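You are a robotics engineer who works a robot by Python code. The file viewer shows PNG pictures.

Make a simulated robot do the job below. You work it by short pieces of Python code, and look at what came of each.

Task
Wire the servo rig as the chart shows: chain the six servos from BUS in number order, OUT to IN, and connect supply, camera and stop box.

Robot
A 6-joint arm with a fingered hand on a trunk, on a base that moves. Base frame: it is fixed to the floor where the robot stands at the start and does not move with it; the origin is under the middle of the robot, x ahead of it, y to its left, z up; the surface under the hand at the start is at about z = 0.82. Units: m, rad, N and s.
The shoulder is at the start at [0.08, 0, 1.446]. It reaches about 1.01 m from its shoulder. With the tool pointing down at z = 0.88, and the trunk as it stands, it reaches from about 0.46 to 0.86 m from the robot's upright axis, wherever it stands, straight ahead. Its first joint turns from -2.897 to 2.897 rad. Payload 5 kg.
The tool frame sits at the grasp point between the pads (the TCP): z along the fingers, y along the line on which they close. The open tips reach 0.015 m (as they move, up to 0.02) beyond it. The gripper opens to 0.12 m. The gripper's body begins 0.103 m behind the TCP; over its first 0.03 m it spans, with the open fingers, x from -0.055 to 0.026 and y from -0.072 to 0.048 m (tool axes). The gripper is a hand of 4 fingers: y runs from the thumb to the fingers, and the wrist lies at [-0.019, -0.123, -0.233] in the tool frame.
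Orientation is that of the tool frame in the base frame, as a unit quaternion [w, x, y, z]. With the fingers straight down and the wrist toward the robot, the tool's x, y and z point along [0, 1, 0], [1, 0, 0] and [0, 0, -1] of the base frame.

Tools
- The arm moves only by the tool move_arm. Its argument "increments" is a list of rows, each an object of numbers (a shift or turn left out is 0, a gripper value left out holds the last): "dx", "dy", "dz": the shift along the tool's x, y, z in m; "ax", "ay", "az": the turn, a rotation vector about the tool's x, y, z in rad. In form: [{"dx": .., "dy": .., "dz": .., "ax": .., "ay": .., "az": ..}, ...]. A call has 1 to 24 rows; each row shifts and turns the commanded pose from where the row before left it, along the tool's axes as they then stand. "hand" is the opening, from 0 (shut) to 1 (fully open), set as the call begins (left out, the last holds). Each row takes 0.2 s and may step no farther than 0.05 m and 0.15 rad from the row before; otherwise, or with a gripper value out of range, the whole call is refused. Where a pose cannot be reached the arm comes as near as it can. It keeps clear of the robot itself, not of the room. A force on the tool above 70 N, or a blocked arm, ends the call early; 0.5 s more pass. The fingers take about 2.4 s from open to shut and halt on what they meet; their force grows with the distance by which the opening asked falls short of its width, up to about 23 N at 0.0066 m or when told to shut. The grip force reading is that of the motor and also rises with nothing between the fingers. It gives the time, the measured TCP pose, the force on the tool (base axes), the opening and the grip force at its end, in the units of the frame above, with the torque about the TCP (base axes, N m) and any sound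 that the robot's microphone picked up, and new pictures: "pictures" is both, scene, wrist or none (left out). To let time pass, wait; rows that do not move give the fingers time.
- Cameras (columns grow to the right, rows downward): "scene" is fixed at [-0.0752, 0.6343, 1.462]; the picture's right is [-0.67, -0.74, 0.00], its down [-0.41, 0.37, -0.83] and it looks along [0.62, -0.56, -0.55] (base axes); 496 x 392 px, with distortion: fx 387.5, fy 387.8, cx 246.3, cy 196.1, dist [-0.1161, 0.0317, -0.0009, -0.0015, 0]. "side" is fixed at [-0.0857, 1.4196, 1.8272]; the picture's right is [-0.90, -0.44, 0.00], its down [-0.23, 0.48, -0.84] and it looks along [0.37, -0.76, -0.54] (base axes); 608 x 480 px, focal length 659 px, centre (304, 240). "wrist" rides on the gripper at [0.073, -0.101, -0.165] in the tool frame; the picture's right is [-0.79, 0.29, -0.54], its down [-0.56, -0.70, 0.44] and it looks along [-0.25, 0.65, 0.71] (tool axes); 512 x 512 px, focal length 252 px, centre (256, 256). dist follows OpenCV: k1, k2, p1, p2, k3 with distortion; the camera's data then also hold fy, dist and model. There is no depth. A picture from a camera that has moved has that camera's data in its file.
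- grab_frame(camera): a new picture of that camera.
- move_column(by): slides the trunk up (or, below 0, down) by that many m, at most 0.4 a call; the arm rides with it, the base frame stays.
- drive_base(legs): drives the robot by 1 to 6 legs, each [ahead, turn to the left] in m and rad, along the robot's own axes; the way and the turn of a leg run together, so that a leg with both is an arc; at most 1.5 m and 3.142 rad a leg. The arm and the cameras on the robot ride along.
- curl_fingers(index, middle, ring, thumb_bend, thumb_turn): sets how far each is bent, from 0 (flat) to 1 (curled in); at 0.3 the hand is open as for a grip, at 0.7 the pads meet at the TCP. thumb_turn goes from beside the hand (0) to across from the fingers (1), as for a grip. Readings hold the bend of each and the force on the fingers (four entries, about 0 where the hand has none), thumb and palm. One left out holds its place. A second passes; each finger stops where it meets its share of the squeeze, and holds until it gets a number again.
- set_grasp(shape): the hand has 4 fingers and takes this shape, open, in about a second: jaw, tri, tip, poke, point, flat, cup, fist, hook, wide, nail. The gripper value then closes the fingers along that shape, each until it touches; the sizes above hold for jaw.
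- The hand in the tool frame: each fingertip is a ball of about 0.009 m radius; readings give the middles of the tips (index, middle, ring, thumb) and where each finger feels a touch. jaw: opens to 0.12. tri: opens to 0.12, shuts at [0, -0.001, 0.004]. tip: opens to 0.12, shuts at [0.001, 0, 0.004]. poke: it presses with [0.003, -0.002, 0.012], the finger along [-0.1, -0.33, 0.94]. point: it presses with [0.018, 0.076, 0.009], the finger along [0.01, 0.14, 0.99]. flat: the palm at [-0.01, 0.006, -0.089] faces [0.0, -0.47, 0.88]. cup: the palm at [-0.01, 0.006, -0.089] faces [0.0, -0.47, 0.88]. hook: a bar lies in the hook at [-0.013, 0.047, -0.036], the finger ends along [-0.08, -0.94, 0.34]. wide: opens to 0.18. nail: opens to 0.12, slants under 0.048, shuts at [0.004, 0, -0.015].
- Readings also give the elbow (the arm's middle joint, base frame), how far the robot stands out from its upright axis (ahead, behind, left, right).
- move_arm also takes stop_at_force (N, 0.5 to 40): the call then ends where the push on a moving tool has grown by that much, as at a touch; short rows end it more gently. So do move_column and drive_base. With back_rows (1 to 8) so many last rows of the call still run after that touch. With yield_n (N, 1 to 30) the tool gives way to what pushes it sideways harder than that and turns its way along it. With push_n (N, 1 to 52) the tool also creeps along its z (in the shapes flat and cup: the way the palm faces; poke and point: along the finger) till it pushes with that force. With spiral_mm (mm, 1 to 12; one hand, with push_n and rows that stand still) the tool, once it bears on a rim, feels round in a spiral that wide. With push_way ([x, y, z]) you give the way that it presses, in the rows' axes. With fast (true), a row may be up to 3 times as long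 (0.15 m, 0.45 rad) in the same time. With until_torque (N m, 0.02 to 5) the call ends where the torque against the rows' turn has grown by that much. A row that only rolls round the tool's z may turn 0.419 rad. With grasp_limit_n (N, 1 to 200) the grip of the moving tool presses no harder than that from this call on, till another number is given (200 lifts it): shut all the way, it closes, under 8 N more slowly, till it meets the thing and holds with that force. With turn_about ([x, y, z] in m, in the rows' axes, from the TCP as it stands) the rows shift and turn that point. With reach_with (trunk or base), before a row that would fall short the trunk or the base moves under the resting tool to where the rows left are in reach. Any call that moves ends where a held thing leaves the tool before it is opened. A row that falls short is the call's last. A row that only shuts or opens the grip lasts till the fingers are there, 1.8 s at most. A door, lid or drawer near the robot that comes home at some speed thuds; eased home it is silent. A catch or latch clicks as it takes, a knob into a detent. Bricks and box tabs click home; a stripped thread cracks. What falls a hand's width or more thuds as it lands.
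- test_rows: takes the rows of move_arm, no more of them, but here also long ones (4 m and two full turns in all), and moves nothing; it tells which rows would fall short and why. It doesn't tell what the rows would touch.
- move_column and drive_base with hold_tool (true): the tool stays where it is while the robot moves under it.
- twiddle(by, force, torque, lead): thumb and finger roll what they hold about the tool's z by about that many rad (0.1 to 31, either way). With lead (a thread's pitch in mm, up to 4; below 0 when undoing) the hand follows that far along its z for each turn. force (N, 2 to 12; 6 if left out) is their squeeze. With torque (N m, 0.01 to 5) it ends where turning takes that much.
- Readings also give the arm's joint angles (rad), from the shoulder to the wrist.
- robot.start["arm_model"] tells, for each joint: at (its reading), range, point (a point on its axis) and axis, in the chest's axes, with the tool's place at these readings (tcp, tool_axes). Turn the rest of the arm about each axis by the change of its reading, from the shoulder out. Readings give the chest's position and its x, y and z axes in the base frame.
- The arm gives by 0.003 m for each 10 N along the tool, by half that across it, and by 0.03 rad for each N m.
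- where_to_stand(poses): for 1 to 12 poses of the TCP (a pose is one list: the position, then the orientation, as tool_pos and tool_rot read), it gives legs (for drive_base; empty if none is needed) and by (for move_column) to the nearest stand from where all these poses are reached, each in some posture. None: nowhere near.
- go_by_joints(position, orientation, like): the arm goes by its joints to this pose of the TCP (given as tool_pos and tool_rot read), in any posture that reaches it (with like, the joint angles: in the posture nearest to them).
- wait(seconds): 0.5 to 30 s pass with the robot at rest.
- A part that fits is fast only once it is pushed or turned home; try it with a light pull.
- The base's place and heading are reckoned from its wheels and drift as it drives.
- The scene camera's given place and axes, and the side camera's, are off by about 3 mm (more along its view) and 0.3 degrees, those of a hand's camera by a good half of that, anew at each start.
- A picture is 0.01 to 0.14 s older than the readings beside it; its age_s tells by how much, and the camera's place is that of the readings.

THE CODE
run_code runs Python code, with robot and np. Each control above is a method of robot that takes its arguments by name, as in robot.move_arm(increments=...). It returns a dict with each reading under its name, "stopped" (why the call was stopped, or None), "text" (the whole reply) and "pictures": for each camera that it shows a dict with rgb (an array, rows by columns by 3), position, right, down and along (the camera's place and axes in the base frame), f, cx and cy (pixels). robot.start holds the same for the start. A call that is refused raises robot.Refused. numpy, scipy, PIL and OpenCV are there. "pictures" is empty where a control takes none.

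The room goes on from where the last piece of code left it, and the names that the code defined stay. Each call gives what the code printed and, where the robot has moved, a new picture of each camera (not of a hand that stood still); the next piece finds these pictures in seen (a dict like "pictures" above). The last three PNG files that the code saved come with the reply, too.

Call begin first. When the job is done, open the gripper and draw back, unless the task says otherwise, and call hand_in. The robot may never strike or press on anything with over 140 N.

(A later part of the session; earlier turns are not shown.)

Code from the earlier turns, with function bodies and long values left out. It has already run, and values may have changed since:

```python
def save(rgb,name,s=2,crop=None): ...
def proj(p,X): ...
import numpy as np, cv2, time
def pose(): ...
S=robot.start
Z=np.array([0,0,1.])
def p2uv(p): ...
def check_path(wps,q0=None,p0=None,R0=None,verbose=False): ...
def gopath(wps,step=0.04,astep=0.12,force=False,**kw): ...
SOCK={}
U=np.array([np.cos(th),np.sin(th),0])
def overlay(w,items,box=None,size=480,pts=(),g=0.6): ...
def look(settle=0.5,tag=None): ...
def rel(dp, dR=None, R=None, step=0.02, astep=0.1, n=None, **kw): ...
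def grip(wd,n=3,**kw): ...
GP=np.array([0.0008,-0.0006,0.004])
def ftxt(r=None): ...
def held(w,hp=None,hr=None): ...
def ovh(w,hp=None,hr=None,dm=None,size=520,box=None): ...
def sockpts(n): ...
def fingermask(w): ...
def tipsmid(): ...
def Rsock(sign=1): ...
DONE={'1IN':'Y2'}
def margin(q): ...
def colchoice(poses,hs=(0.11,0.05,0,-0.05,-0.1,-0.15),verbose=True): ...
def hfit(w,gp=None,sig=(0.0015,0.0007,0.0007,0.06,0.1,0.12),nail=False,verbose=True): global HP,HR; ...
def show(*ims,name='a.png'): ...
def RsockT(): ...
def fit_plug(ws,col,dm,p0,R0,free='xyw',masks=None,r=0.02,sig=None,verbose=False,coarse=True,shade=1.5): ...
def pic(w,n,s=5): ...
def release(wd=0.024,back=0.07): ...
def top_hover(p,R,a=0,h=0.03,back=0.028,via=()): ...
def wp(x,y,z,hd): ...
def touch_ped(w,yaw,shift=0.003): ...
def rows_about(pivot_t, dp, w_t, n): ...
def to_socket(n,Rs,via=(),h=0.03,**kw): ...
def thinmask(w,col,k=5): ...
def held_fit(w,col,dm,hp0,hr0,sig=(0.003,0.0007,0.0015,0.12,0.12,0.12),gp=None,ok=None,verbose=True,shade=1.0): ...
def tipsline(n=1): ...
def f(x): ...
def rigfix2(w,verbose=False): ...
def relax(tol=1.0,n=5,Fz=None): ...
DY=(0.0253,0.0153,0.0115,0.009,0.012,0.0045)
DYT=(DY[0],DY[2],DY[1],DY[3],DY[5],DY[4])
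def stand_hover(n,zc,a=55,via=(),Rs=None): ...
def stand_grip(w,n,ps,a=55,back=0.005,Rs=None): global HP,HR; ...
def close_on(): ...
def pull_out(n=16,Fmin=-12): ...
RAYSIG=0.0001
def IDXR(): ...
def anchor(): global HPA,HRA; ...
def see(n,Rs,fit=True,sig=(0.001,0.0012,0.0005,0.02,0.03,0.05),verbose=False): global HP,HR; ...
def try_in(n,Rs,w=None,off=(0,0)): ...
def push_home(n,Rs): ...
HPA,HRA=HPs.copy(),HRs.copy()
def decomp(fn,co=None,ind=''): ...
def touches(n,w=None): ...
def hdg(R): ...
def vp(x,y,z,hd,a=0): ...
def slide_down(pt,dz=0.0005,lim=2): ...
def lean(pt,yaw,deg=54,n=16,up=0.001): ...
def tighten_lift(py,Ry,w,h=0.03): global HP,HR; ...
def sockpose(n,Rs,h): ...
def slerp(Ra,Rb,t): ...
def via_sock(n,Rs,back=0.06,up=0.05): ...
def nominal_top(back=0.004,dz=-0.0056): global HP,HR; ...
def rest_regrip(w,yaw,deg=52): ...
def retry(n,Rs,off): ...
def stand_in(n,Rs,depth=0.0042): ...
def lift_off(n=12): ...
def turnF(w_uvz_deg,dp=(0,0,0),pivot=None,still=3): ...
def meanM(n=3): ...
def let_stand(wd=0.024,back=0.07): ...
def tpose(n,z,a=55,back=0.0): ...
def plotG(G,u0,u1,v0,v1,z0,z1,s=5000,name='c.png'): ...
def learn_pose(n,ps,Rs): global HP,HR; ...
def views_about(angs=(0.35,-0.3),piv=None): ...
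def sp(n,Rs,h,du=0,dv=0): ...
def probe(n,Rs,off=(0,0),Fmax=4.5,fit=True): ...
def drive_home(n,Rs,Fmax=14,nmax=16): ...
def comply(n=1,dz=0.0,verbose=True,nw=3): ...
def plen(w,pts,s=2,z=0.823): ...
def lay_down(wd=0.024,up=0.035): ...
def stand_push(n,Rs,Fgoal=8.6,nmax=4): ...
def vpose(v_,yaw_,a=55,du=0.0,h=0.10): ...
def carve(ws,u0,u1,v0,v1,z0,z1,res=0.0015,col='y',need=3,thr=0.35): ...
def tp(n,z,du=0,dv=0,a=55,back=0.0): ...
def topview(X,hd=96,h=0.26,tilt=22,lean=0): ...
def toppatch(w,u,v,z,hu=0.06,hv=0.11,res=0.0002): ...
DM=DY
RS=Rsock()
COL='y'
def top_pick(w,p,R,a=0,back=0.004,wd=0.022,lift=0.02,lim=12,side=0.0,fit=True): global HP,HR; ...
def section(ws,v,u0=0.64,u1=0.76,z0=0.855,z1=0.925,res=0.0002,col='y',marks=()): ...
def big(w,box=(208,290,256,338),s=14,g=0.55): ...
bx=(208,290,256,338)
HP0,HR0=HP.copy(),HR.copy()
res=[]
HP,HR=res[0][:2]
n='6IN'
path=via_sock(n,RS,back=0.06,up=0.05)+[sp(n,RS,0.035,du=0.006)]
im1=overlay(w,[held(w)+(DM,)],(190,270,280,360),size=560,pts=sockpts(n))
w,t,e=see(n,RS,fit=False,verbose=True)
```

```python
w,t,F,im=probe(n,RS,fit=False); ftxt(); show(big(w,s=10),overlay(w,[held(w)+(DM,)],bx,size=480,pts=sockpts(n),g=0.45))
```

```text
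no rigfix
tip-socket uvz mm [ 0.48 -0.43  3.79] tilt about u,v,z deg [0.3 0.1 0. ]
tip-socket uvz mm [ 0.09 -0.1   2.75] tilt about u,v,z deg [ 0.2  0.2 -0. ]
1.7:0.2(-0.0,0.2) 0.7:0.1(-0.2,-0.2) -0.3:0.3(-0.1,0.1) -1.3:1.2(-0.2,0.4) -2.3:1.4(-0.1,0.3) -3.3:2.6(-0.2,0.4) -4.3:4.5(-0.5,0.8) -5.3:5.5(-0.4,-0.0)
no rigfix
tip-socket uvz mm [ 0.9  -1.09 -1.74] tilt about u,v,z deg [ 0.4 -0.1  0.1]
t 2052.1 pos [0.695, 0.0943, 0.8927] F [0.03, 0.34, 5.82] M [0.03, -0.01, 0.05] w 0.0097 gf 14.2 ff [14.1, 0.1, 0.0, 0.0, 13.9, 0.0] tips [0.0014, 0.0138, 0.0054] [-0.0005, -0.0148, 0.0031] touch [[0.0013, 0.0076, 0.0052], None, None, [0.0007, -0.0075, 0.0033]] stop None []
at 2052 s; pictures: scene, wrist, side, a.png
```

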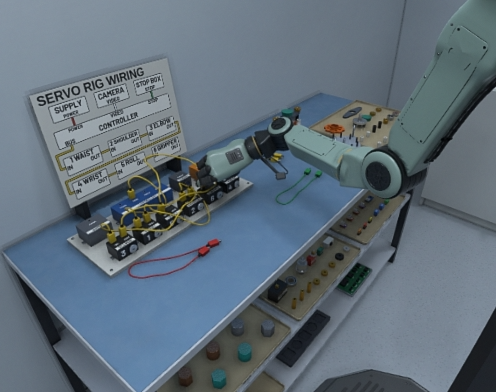

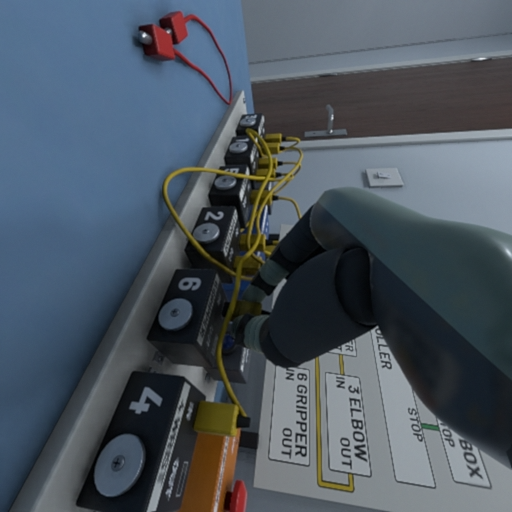

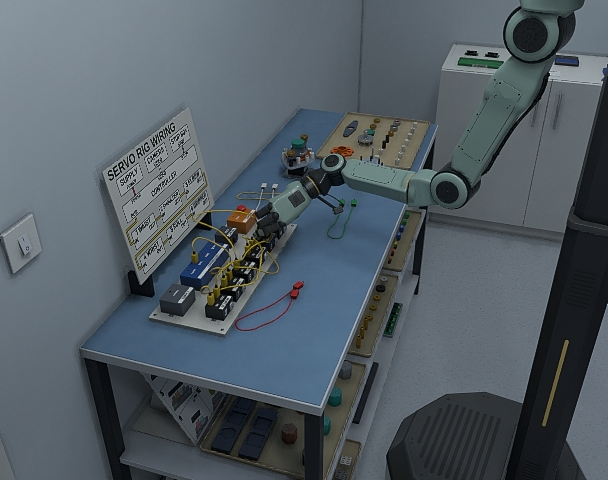

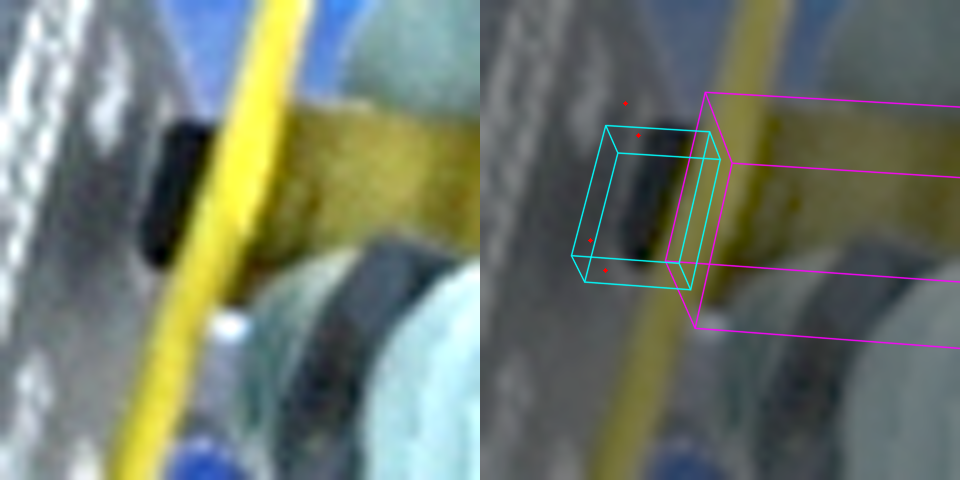

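```python
im=stand_push(n,RS,nmax=3); ftxt(); w=look(); show(im,big(w,s=6))
```

```text
F [-0.4 -0.3  5.7] M [0.008 0.001 0.031] turn [0.  0.  1.6] -> [0.1 0.7 5.7] []
F [0.1 0.6 5.4] M [ 0.011  0.011 -0.006] turn [ 0.  0. -0.] -> [-0.4  0.1  6.1] []
F [-0.3 -0.1  5.9] M [0.02  0.018 0.024] turn [0. 0. 1.] -> [-0.5 -0.3  6.7] []
no rigfix
tip-socket uvz mm [ 0.03  0.99 -4.37] tilt about u,v,z deg [5.  2.7 1.7]
pull 4.7/89.5 3.3/89.7 1.5/90.0 0.2/90.0 -1.9/90.0 F [-0.3  0.1 -1.9]
no rigfix
tip-socket uvz mm [ 0.53  0.78 -4.22] tilt about u,v,z deg [4.9 3.  1.9]
relaxed [-0.   0.5  2.7]
t 2070.2 pos [0.6952, 0.0949, 0.8891] F [-0.11, 0.48, 2.71] M [0.03, 0.01, 0.01] w 0.0095 gf 14.2 ff [14.0, 0.1, 0.1, 0.1, 13.3, 0.1] tips [0.0014, 0.0138, 0.0054] [0.0002, -0.0153, 0.0026] touch [[0.0009, 0.0079, 0.0045], None, None, [0.0006, -0.0075, 0.0037]] stop None []
at 2071 s; pictures: scene, wrist, side, a.png
```

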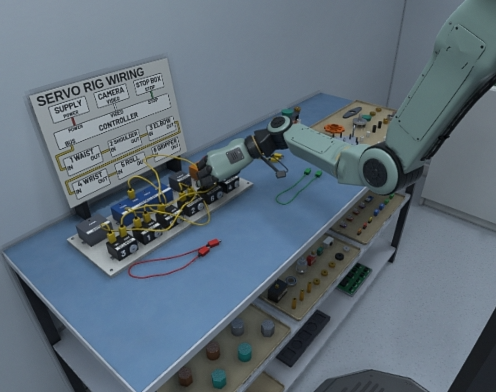

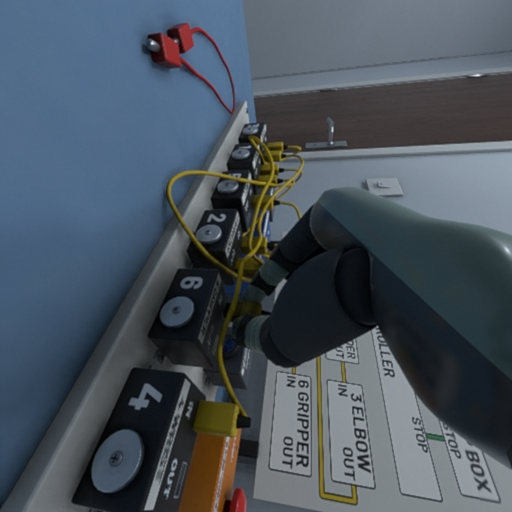

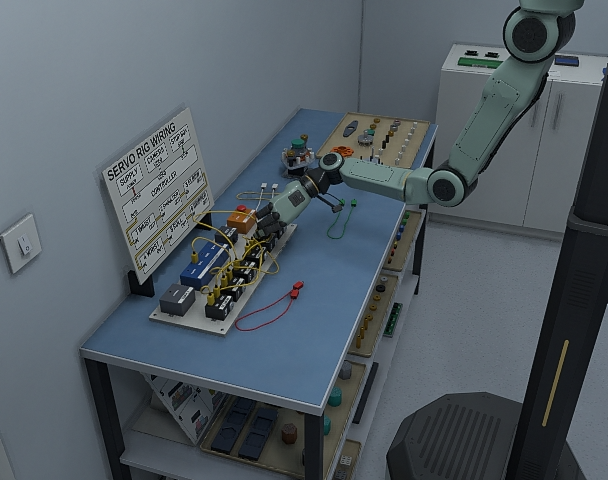

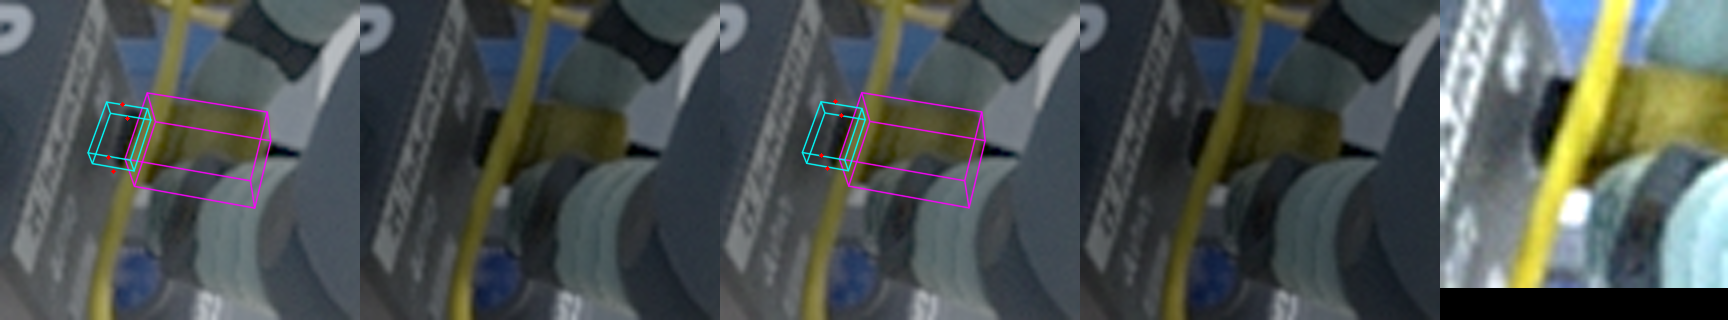

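```python
let_stand(); ftxt(); w=look(); w,k=rigfix2(w,True)
ps,Rs_,c=fit_plug([w],COL,DM,SOCK[n]+Z*0.0175,RS,free='z',masks=[fingermask(w)|thinmask(w,COL)],coarse=False); print((ps-SOCK[n])*1000,c)
show(overlay(w,[(ps,RS,DM)],size=500))
```

```text
t 2076.2 pos [0.6431, 0.0819, 0.9426] F [0.3, -0.4, 0.7] M [0.01, 0.01, -0.05] w 0.0233 gf 0.1 ff [0.0, 0.1, 0.0, 0.0, 0.0, 0.1] tips [0.0007, 0.0208, 0.005] [-0.0002, -0.0216, 0.0034] touch None stop None []
rigfix [('4OUT', 0.94)] [ 0.16 -0.63  0.15] 0.01
[ 0.      0.     16.0202] 107.39430479148331
at 2077 s; pictures: scene, wrist, side, a.png
```

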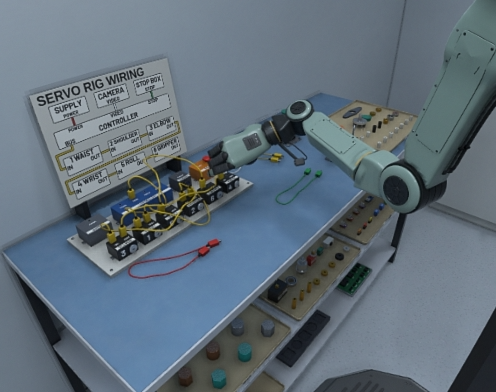

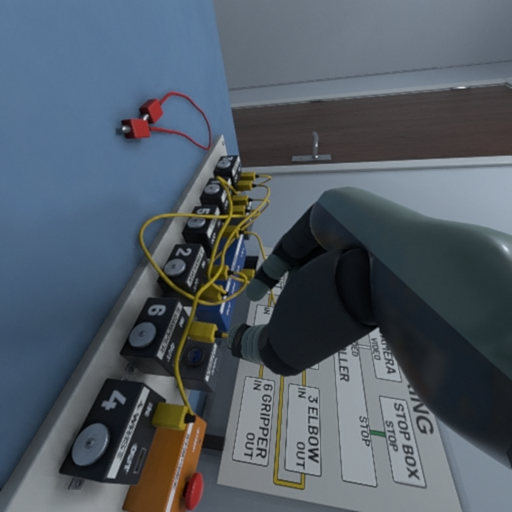

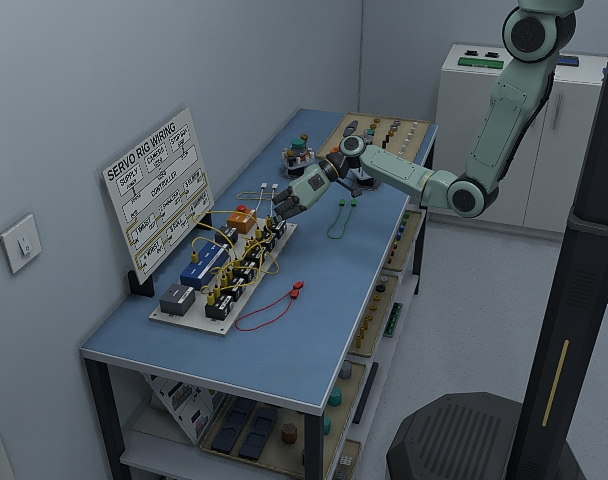

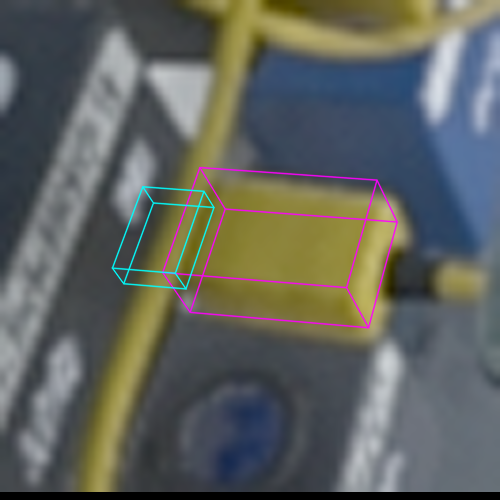

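```python
DM=DYT;RS=RsockT();GLIM=12
pe,Re=tpose('6IN',0.022,back=0.07); print(p2uv(pe),[p2uv(Re[:,i]).round(2) for i in range(3)], 'now',p2uv(pose()[0]))
print(colchoice([(pe,Re),tpose('6IN',0.022),tpose('4OUT',0.016),tpose('4OUT',0.07)],hs=(0.03,0,-0.06,-0.1)))
w,ps,im=stand_hover('6IN',0.0175,via=[(pe+Z*0.01,Re)]); show(im)
```

```text
[0.7057 0.0451 0.9475] [array([ 0.  ,  0.82, -0.57]), array([1., 0., 0.]), array([ 0.  , -0.57, -0.82])] now [ 0.6485 -0.0028  0.9426]
0.03 [0.67 0.63 0.59 0.59]
0 [0.65 0.63 0.59 0.61]
-0.06 [0.53 0.65 0.61 0.65]
-0.1 [0.45 0.59 0.63 0.56]
0
rigfix [('5OUT', 0.78), ('cP', 0.98), ('cV', 0.96), ('cS', 0.86), ('camV', 0.93)] [-0.28  1.51  0.2 ] 0.26
stands at [ 0.   0.  18.6] cost 30
at 2083 s; pictures: scene, wrist, side, a.png
```

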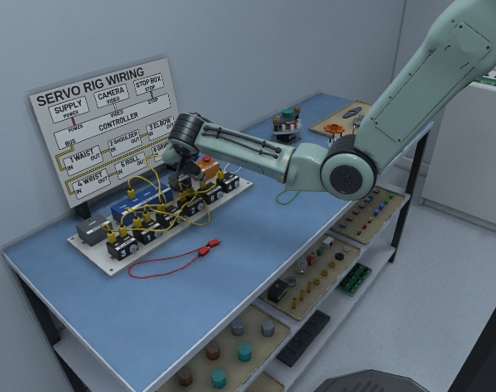

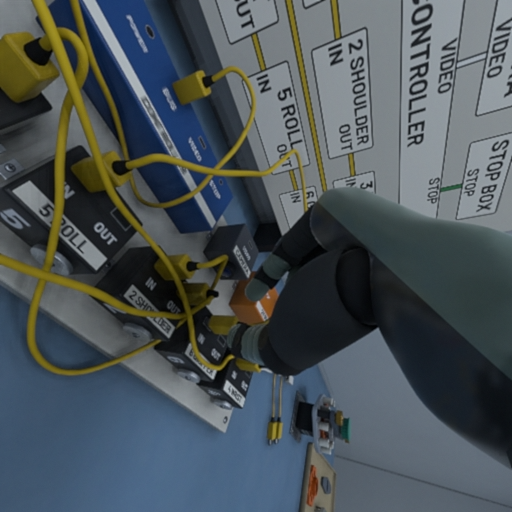

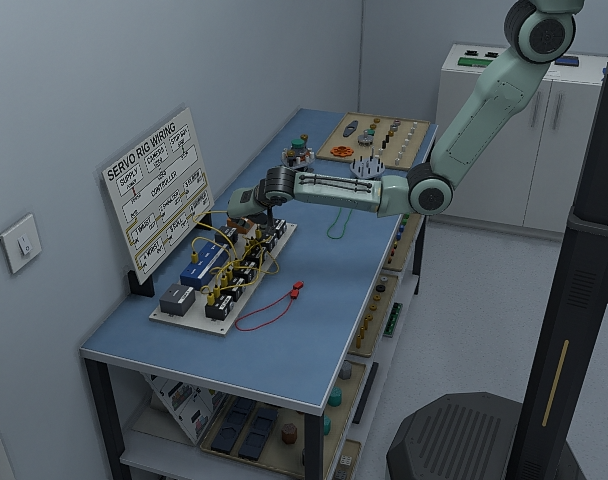

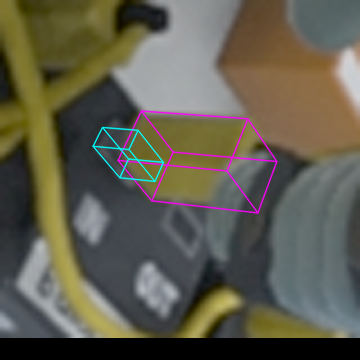

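```python
w,im=stand_grip(w,'6IN',ps); ftxt(); show(im)
```

```text
off mm [-1.2  0.3 -0. ]
t 2087.3 pos [0.6966, 0.0972, 0.891] F [-0.1, 0.21, -0.07] M [-0.03, 0.03, 0.02] w 0.0233 gf 0.0 ff [0.0, 0.0, 0.0, 0.1, 0.0, 0.1] tips [0.0007, 0.0208, 0.005] [-0.0002, -0.0216, 0.0034] touch None stop None []
at 2087 s; pictures: scene, wrist, side, a.png
```

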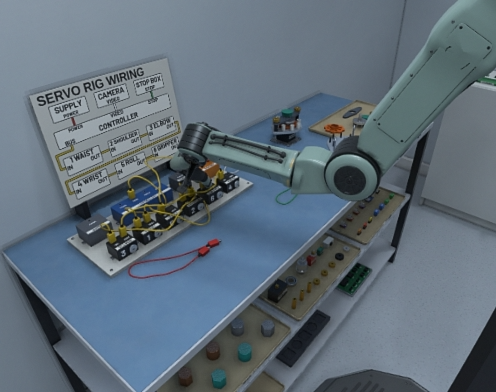

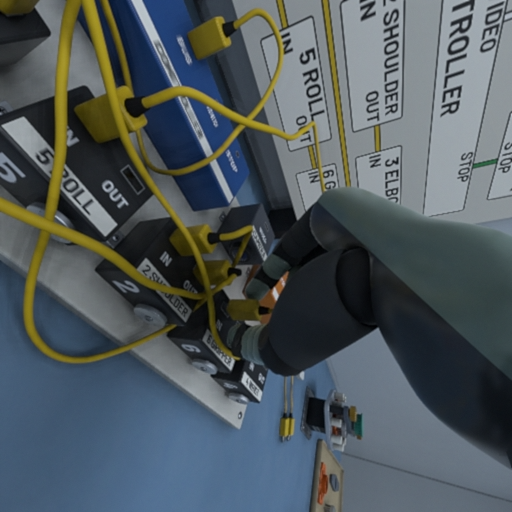

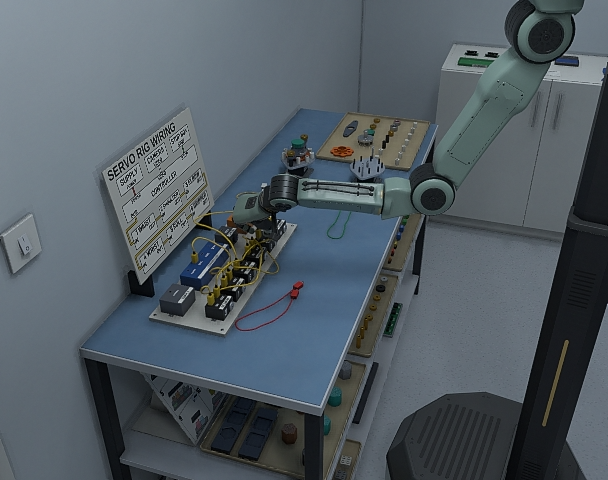

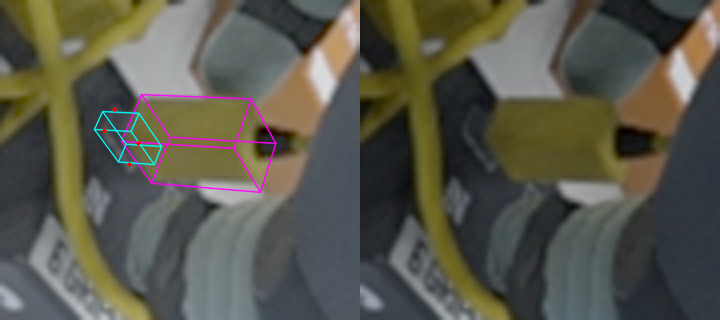

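```python
rel(U*0.0008); close_on(); w=learn_pose('6IN',ps,RS); im1=pic(w,'6IN',4); F=pull_out(); w,t,e=see('6IN',RS,fit=False); ftxt(); show(im1,pic(w,'6IN',4))
```

```text
relaxed [ 0.7 -0.3  0.4]
relaxed [ 0.4  0.1 -0.1]
t 2095.1 pos [0.699, 0.0962, 0.8917] F [0.34, 0.12, -0.09] M [-0.01, 0.0, 0.01] w 0.0031 gf 12.0 ff [13.6, 0.0, 0.0, 0.0, 13.3, 0.0] tips [0.0022, 0.0107, 0.0053] [0.0002, -0.0138, 0.0032] touch [[0.0024, 0.0045, 0.0055], None, None, [0.0004, -0.0064, 0.0039]] stop None []
rigfix [('5OUT', 0.94), ('cS', 0.96)] [ 0.88  1.03 -0.23] 0.07
rigfix [('5OUT', 0.95), ('cS', 0.96)] [ 0.88  1.04 -0.24] 0.07
HP old [3.4 0.6 8.3] new [[3.5, -1.7, 8.1], [3.5, -1.7, 8.1]] tips mid [ 1.2 -1.6  4.2]
pull -1.8/91.8 -3.4/91.5 -0.4/94.8 -0.3/95.6 -0.2/97.2 0.1/97.7 0.1/98.7 -0.4/99.5 0.1/1.2 F [-0.2 -0.1  0. ]
tip-socket uvz mm [0.44 0.17 5.82] tilt about u,v,z deg [ 0.1  0.1 -0. ]
t 2105.8 pos [0.6989, 0.0964, 0.9012] F [0.08, 0.11, 0.25] M [0.0, -0.04, 0.01] w 0.0034 gf 12.2 ff [13.4, 0.0, 0.0, 0.1, 13.6, 0.0] tips [0.0022, 0.0107, 0.0053] [0.0002, -0.0138, 0.0032] touch [[0.0021, 0.0052, 0.0046], None, None, [-0.0005, -0.0071, 0.0034]] stop None []
at 2106 s; pictures: scene, wrist, side, a.png
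```

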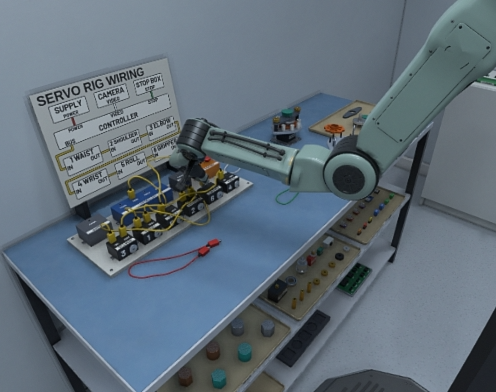

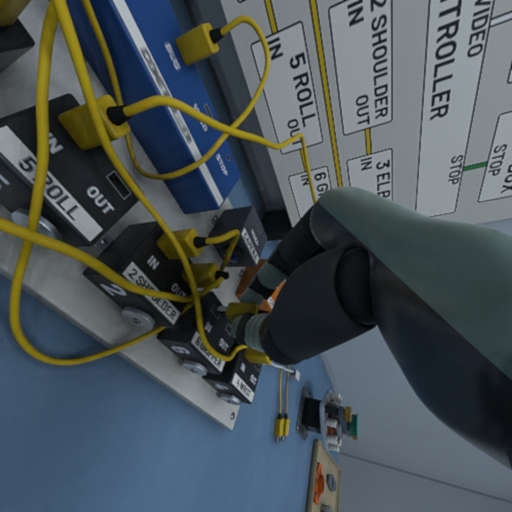

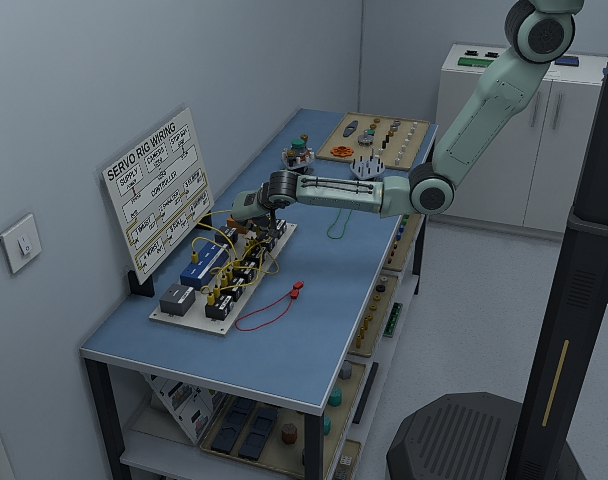

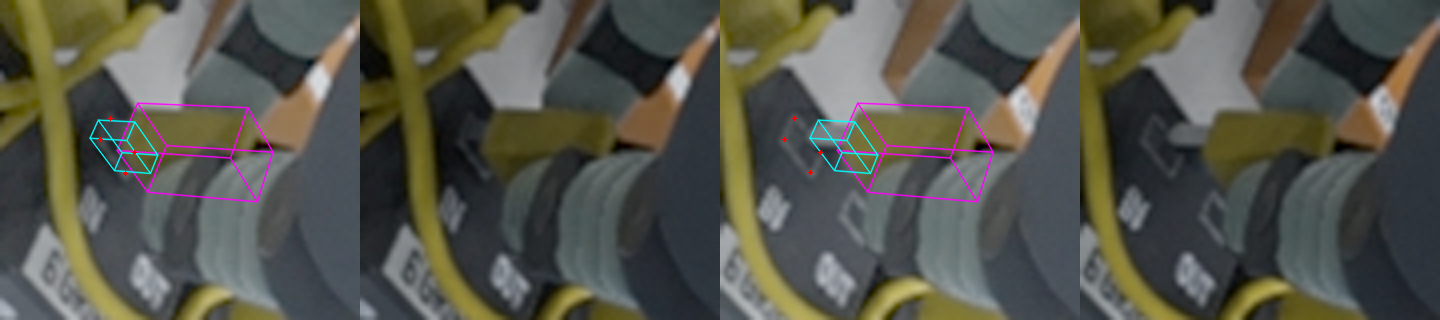

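```python
n='4OUT'
path=[sp('6IN',RS,0.05),sp(n,RS,0.055,dv=-0.004),sp(n,RS,0.02,dv=-0.002)]
print(check_path(path)); gopath(path,step=0.01,stop_at_force=3)
w,t,e=see(n,RS,fit=False,verbose=True); ftxt(); show(overlay(w,[held(w)+(DM,)],(170,250,300,380),size=700,pts=sockpts(n)))
```

```text
(3.25512052594227e-09, np.float64(0.11941763357883328), np.float64(1.0708233776675598), array([-0.1828,  0.3171,  0.    ,  1.4027, -0.5923, -1.08  , -0.0423]))
rigfix [('6IN', 0.94), ('6OUT', 0.84), ('4OUT', 0.94), ('camV', 0.97), ('boxS', 0.92)] [0.67 0.61 0.07] 0.19
tip-socket uvz mm [ 1.43 -2.89 20.83] tilt about u,v,z deg [0.  0.1 0.1]
t 2119.1 pos [0.7141, -0.0109, 0.9147] F [-0.41, 0.15, -0.36] M [0.01, -0.02, -0.02] w 0.0034 gf 11.6 ff [13.4, 0.1, 0.0, 0.0, 13.6, 0.0] tips [0.0022, 0.0107, 0.0053] [0.0002, -0.0138, 0.0032] touch [[0.0024, 0.0054, 0.0056], None, None, [0.0003, -0.0068, 0.0036]] stop None []
at 2120 s; pictures: scene, wrist, side, a.png
```

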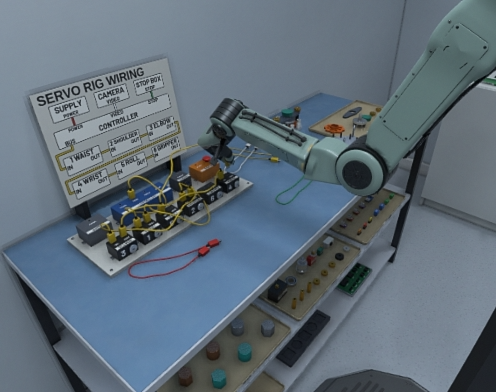

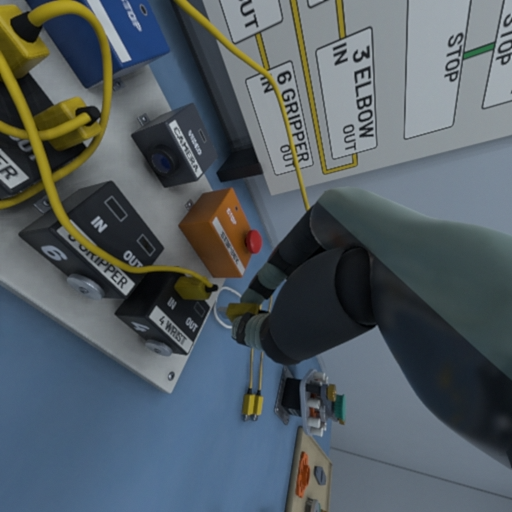

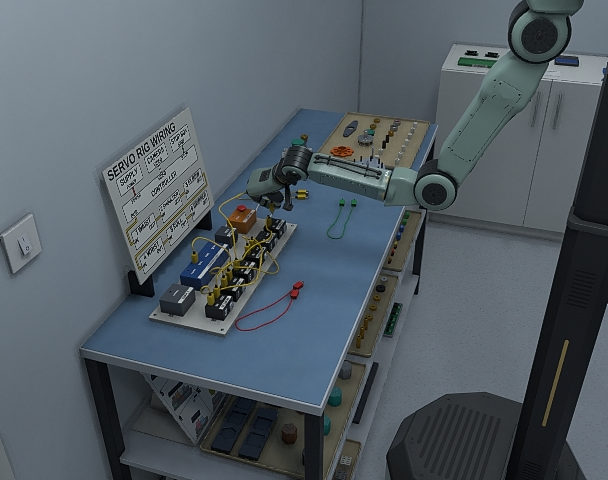

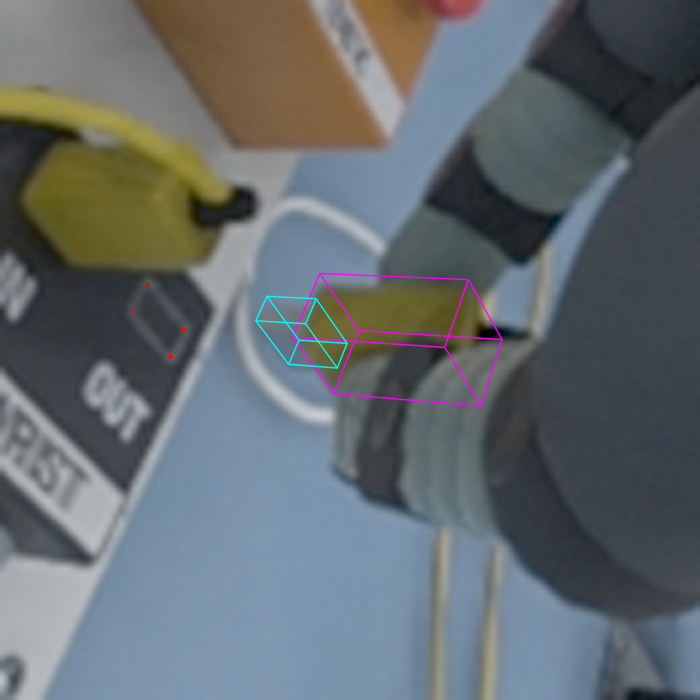

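```python
w,t,e=see(n,RS,fit=True,verbose=True); show(big(w,(212,285,276,335),s=10),overlay(w,[held(w)+(DM,)],(212,285,276,335),size=640,pts=sockpts(n),g=0.45))
```

```text
rigfix [('6IN', 0.94), ('6OUT', 0.84), ('4OUT', 0.94), ('camV', 0.97), ('boxS', 0.92)] [0.66 0.63 0.03] 0.19
held mm [-0.26  0.13 -1.31] deg [-0.2 -1.   2.1] cost 148
tip-socket uvz mm [ 0.39 -3.76 21.16] tilt about u,v,z deg [1.1 2.1 0.3]
at 2125 s; pictures: scene, wrist, side, a.png
```

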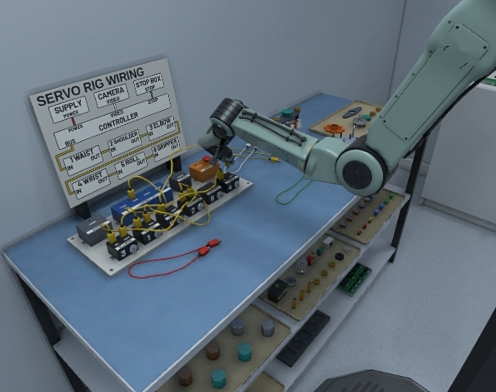

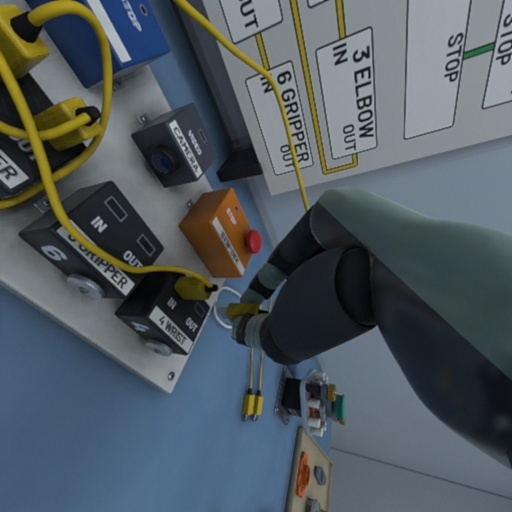

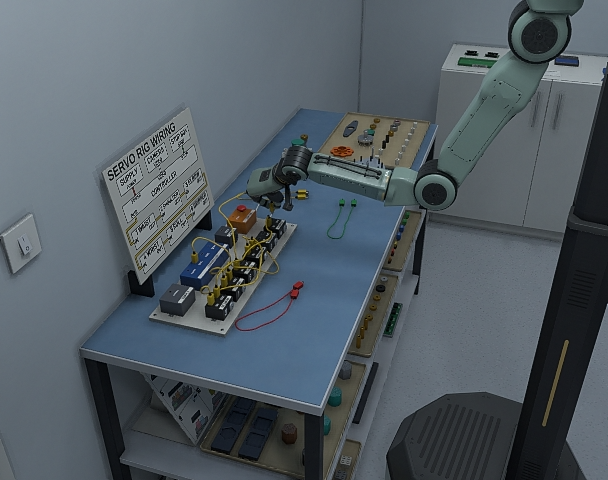

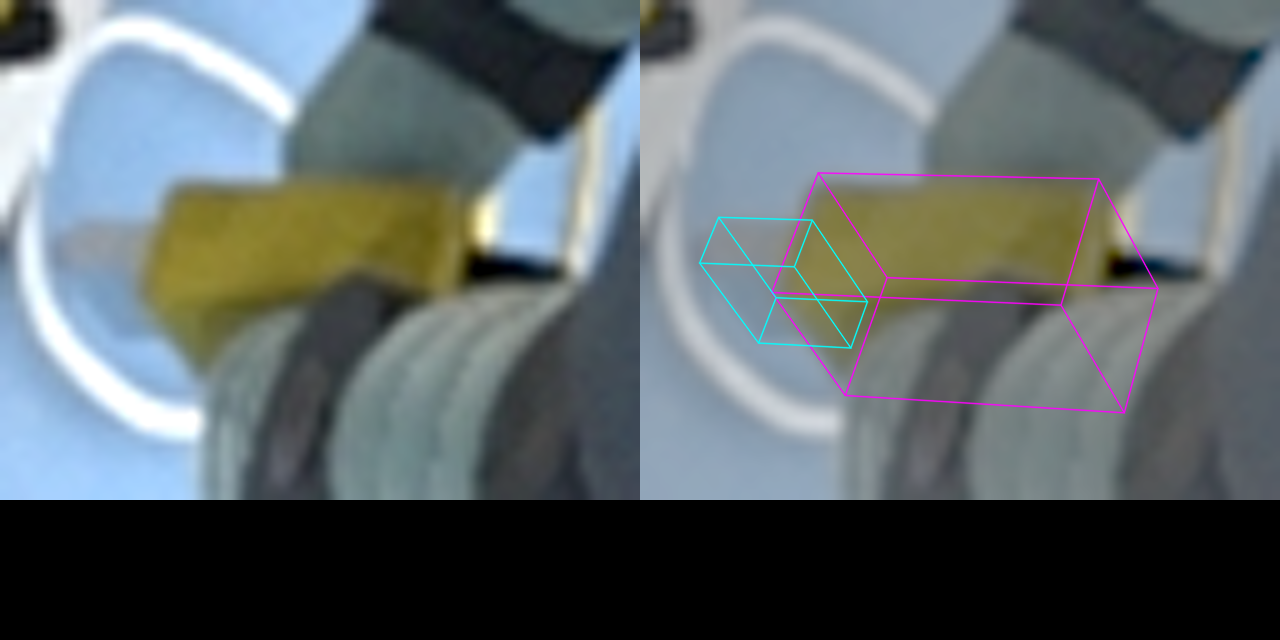

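```python
HP,HR=HPA.copy(),HRA.copy()
w,t,e=see(n,RS,fit=False); rel(np.array([-t[0],-t[1],0.007-t[2]]),step=0.004,stop_at_force=3)
w,t,F,im=probe(n,RS,fit=False); ftxt(); show(im)
```

```text
tip-socket uvz mm [ 1.47 -2.92 20.84] tilt about u,v,z deg [0.  0.1 0.1]
tip-socket uvz mm [0.62 1.69 6.92] tilt about u,v,z deg [ 0.  0. -0.]
tip-socket uvz mm [ 0.25 -0.7   1.61] tilt about u,v,z deg [0.  0.  0.1]
tip-socket uvz mm [ 0.08 -0.32  2.17] tilt about u,v,z deg [0.  0.  0.1]
1.2:0.0(-0.1,0.2) 0.2:0.5(0.5,0.1) -0.8:2.0(1.4,0.1) -1.8:2.7(1.3,0.1) -2.8:2.4(2.6,-0.3) -3.8:3.7(3.3,-0.1) -4.8:5.5(1.4,-0.5)
tip-socket uvz mm [ 0.25  0.85 -2.21] tilt about u,v,z deg [-0.  -0.2 -0. ]
t 2143.1 pos [0.7142, -0.0077, 0.8922] F [1.54, -0.24, 5.17] M [-0.02, -0.02, -0.01] w 0.0035 gf 12.5 ff [14.2, 0.0, 0.1, 0.0, 13.3, 0.0] tips [0.0022, 0.0107, 0.0053] [-0.0012, -0.0143, 0.0035] touch [[0.0024, 0.0048, 0.0048], None, None, [-0.0002, -0.0069, 0.0037]] stop None []
at 2143 s; pictures: scene, wrist, side, a.png
```

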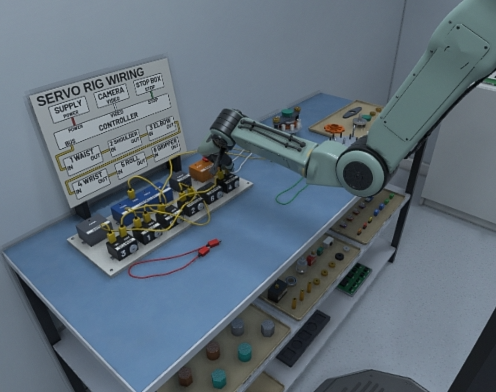

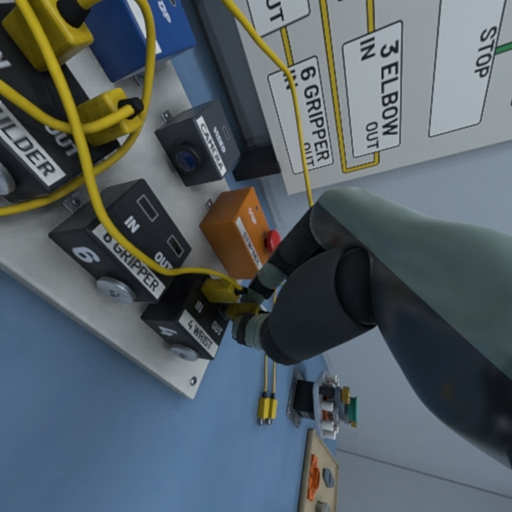

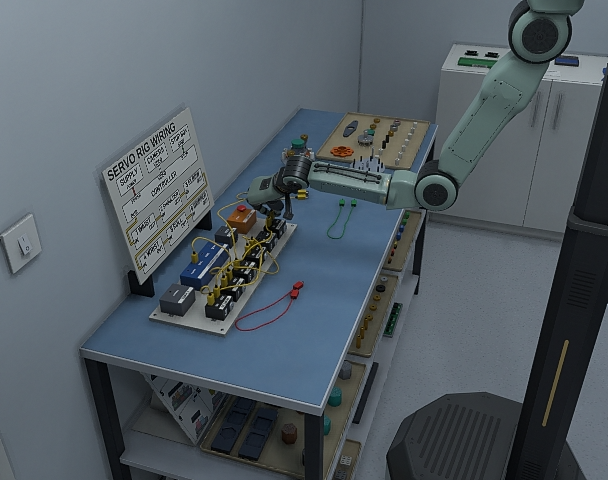

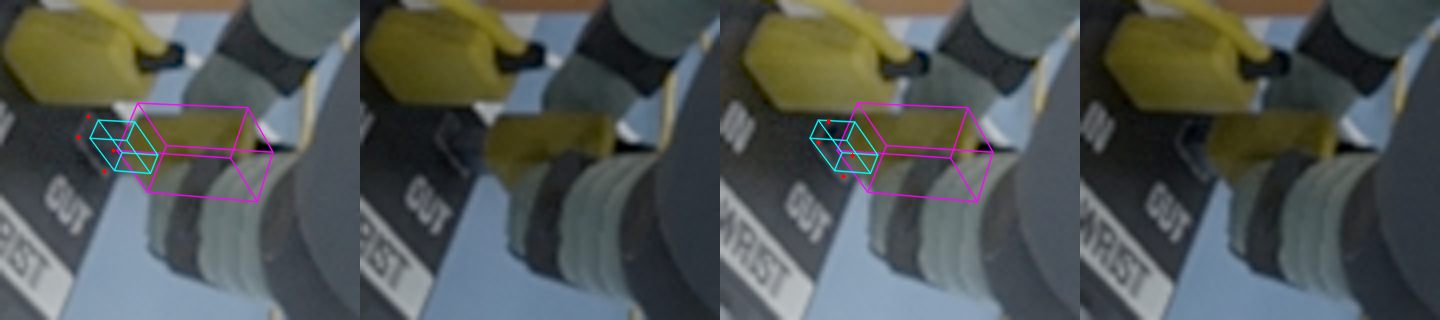

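```python
ok_,im=drive_home(n,RS,Fmax=13); print(ok_); ftxt(); show(im)
```

```text
F [ 1.8 -0.6  6.3] M [0.014 0.013 0.009] turn [0. 0. 0.] -> [ 0.8 -0.5  7.6] []
F [ 0.9 -0.1  8.9] M [-0.02  -0.004 -0.039] turn [-0.  -0.  -2.3] -> [ 0.8 -0.6  9.7] []
F [ 1.2 -0.6  9.5] M [ 0.016 -0.012 -0.017] turn [ 0.  -0.  -0.4] -> [ 1.3 -0.5  9.9] []
F [ 1.7 -0.5  9.8] M [-0.007  0.017 -0.03 ] turn [-0.   0.  -1.6] -> [ 0.9 -0.5  7.4] []
drive 5.2/91.9 6.0/91.3 7.6/90.9 7.9/90.8 9.2/90.1 9.7/89.2 9.9/89.0 7.4/86.8 7.3/86.3 SNAP
press 7.9/85.3 8.9/84.9 10.6/84.1 11.5/83.7 F [-1.7  1.1 11.5]
tip-socket uvz mm [  1.32   2.06 -10.2 ] tilt about u,v,z deg [-0.  -0.2 -4.1]
pull 10.6/83.8 10.7/83.7 6.9/84.0 6.3/84.1 4.7/84.3 3.0/84.5 2.7/84.5 0.7/86.5 -1.9/86.9 F [-0.8  2.1 -1.9]
True
t 2170.4 pos [0.7139, -0.0078, 0.8869] F [-1.03, 2.0, -1.87] M [0.0, -0.01, 0.0] w 0.0038 gf 11.8 ff [13.1, 0.0, 0.0, 0.0, 14.2, 0.0] tips [0.0019, 0.0103, 0.005] [-0.0011, -0.015, 0.0044] touch [[0.0026, 0.004, 0.0048], None, None, [0.0002, -0.0079, 0.0041]] stop None []
at 2170 s; pictures: scene, wrist, side, a.png
```

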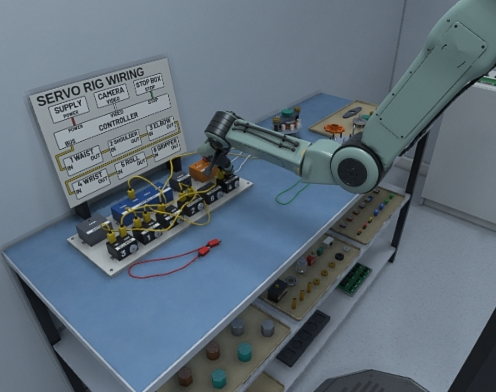

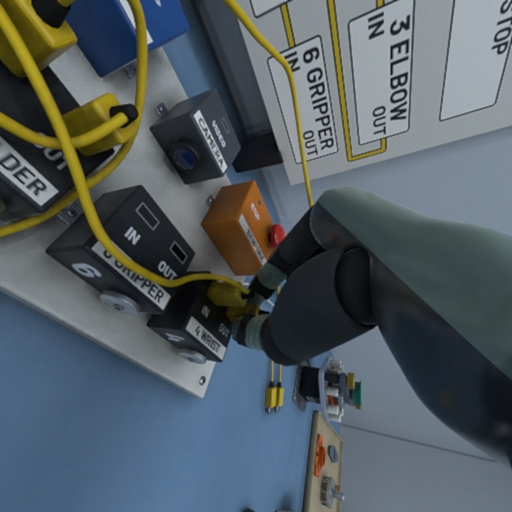

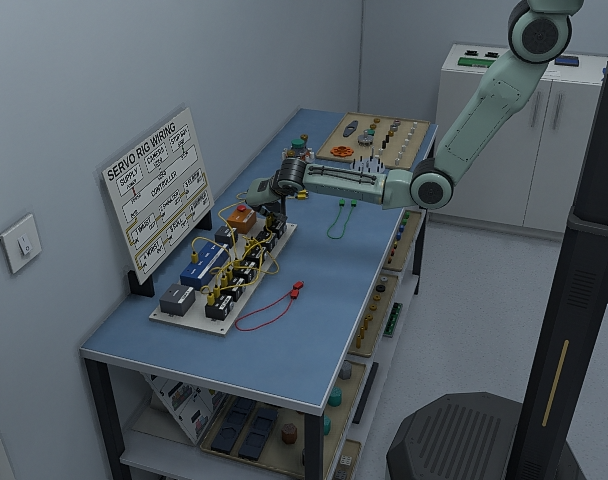

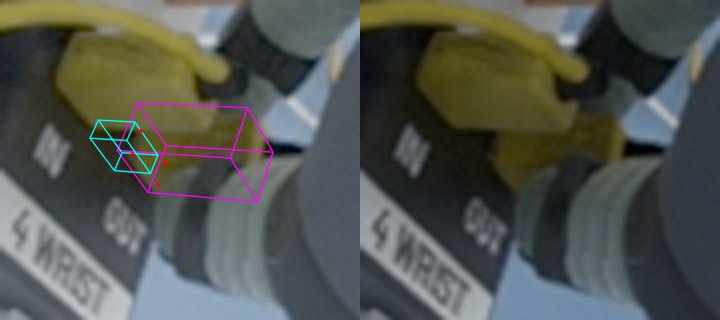

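```python
DONE[n]='Y4'
release(wd=0.02); ftxt()
r=rel(Z*0.05-U*0.05,step=0.015,stop_at_force=3); w=look(); ftxt()
```

```text
t 2176.7 pos [0.7127, 0.032, 0.9526] F [-0.3, -0.1, -0.4] M [0.04, -0.01, 0.01] w 0.02 gf 0.0 ff [0.1, 0.1, 0.1, 0.0, 0.1, 0.0] tips [0.0019, 0.0193, 0.0062] [0.0002, -0.0202, 0.0031] touch None stop None []
t 2180.5 pos [0.662, 0.0255, 1.0013] F [0.04, -0.08, -0.01] M [-0.01, 0.01, 0.03] w 0.02 gf 0.0 ff [0.0, 0.0, 0.1, 0.1, 0.0, 0.0] tips [0.0019, 0.0193, 0.0062] [0.0002, -0.0202, 0.0031] touch None stop None []
at 2180 s; pictures: scene, wrist, side
```

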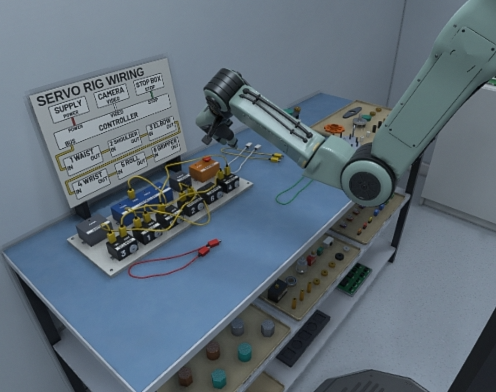

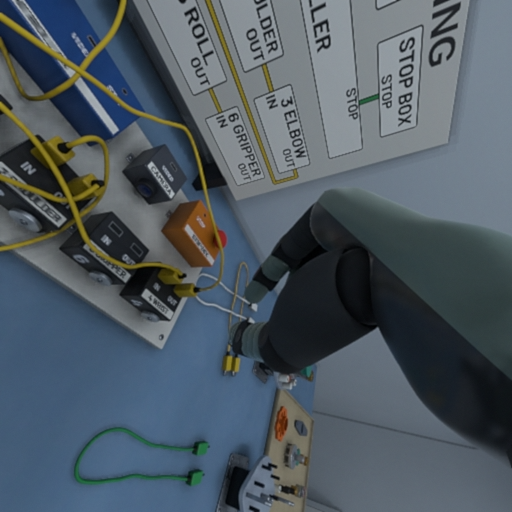

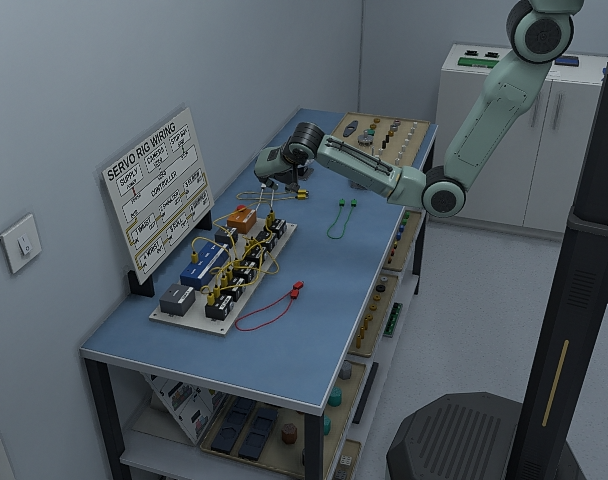

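```python
DM=DY; RS=Rsock(); COL='y'; GLIM=14
grip(0.024)
print(colchoice([vp(0.729,-0.236,0.83,32),vp(0.729,-0.236,0.90,32),vp(0.62,-0.12,0.85,0),vp(0.57,-0.02,0.83,-20)],hs=(0.03,0,-0.06,-0.1,-0.15)))
p,R=pose(); pe,Re=vp(0.70,-0.22,0.93,32)
gopath([((p+pe)/2+Z*0.03,slerp(R,Re,0.5)),(pe,Re)],step=0.03)
w=look(); save(w['rgb'],'a.png',s=2); print(proj(w,np.array([0.729,-0.236,0.83])))
```

```text
0.03 [0.49 0.76 0.39 0.13]
0 [0.62 0.73 0.32 0.05]
-0.06 [ 0.76  0.59  0.19 -0.75]
-0.1 [ 0.66  0.5   0.11 -1.51]
-0.15 [ 0.54  0.39 -0.02 -2.52]
0.03
[200.0277 308.3351]
at 2185 s; pictures: scene, wrist, side, a.png
```

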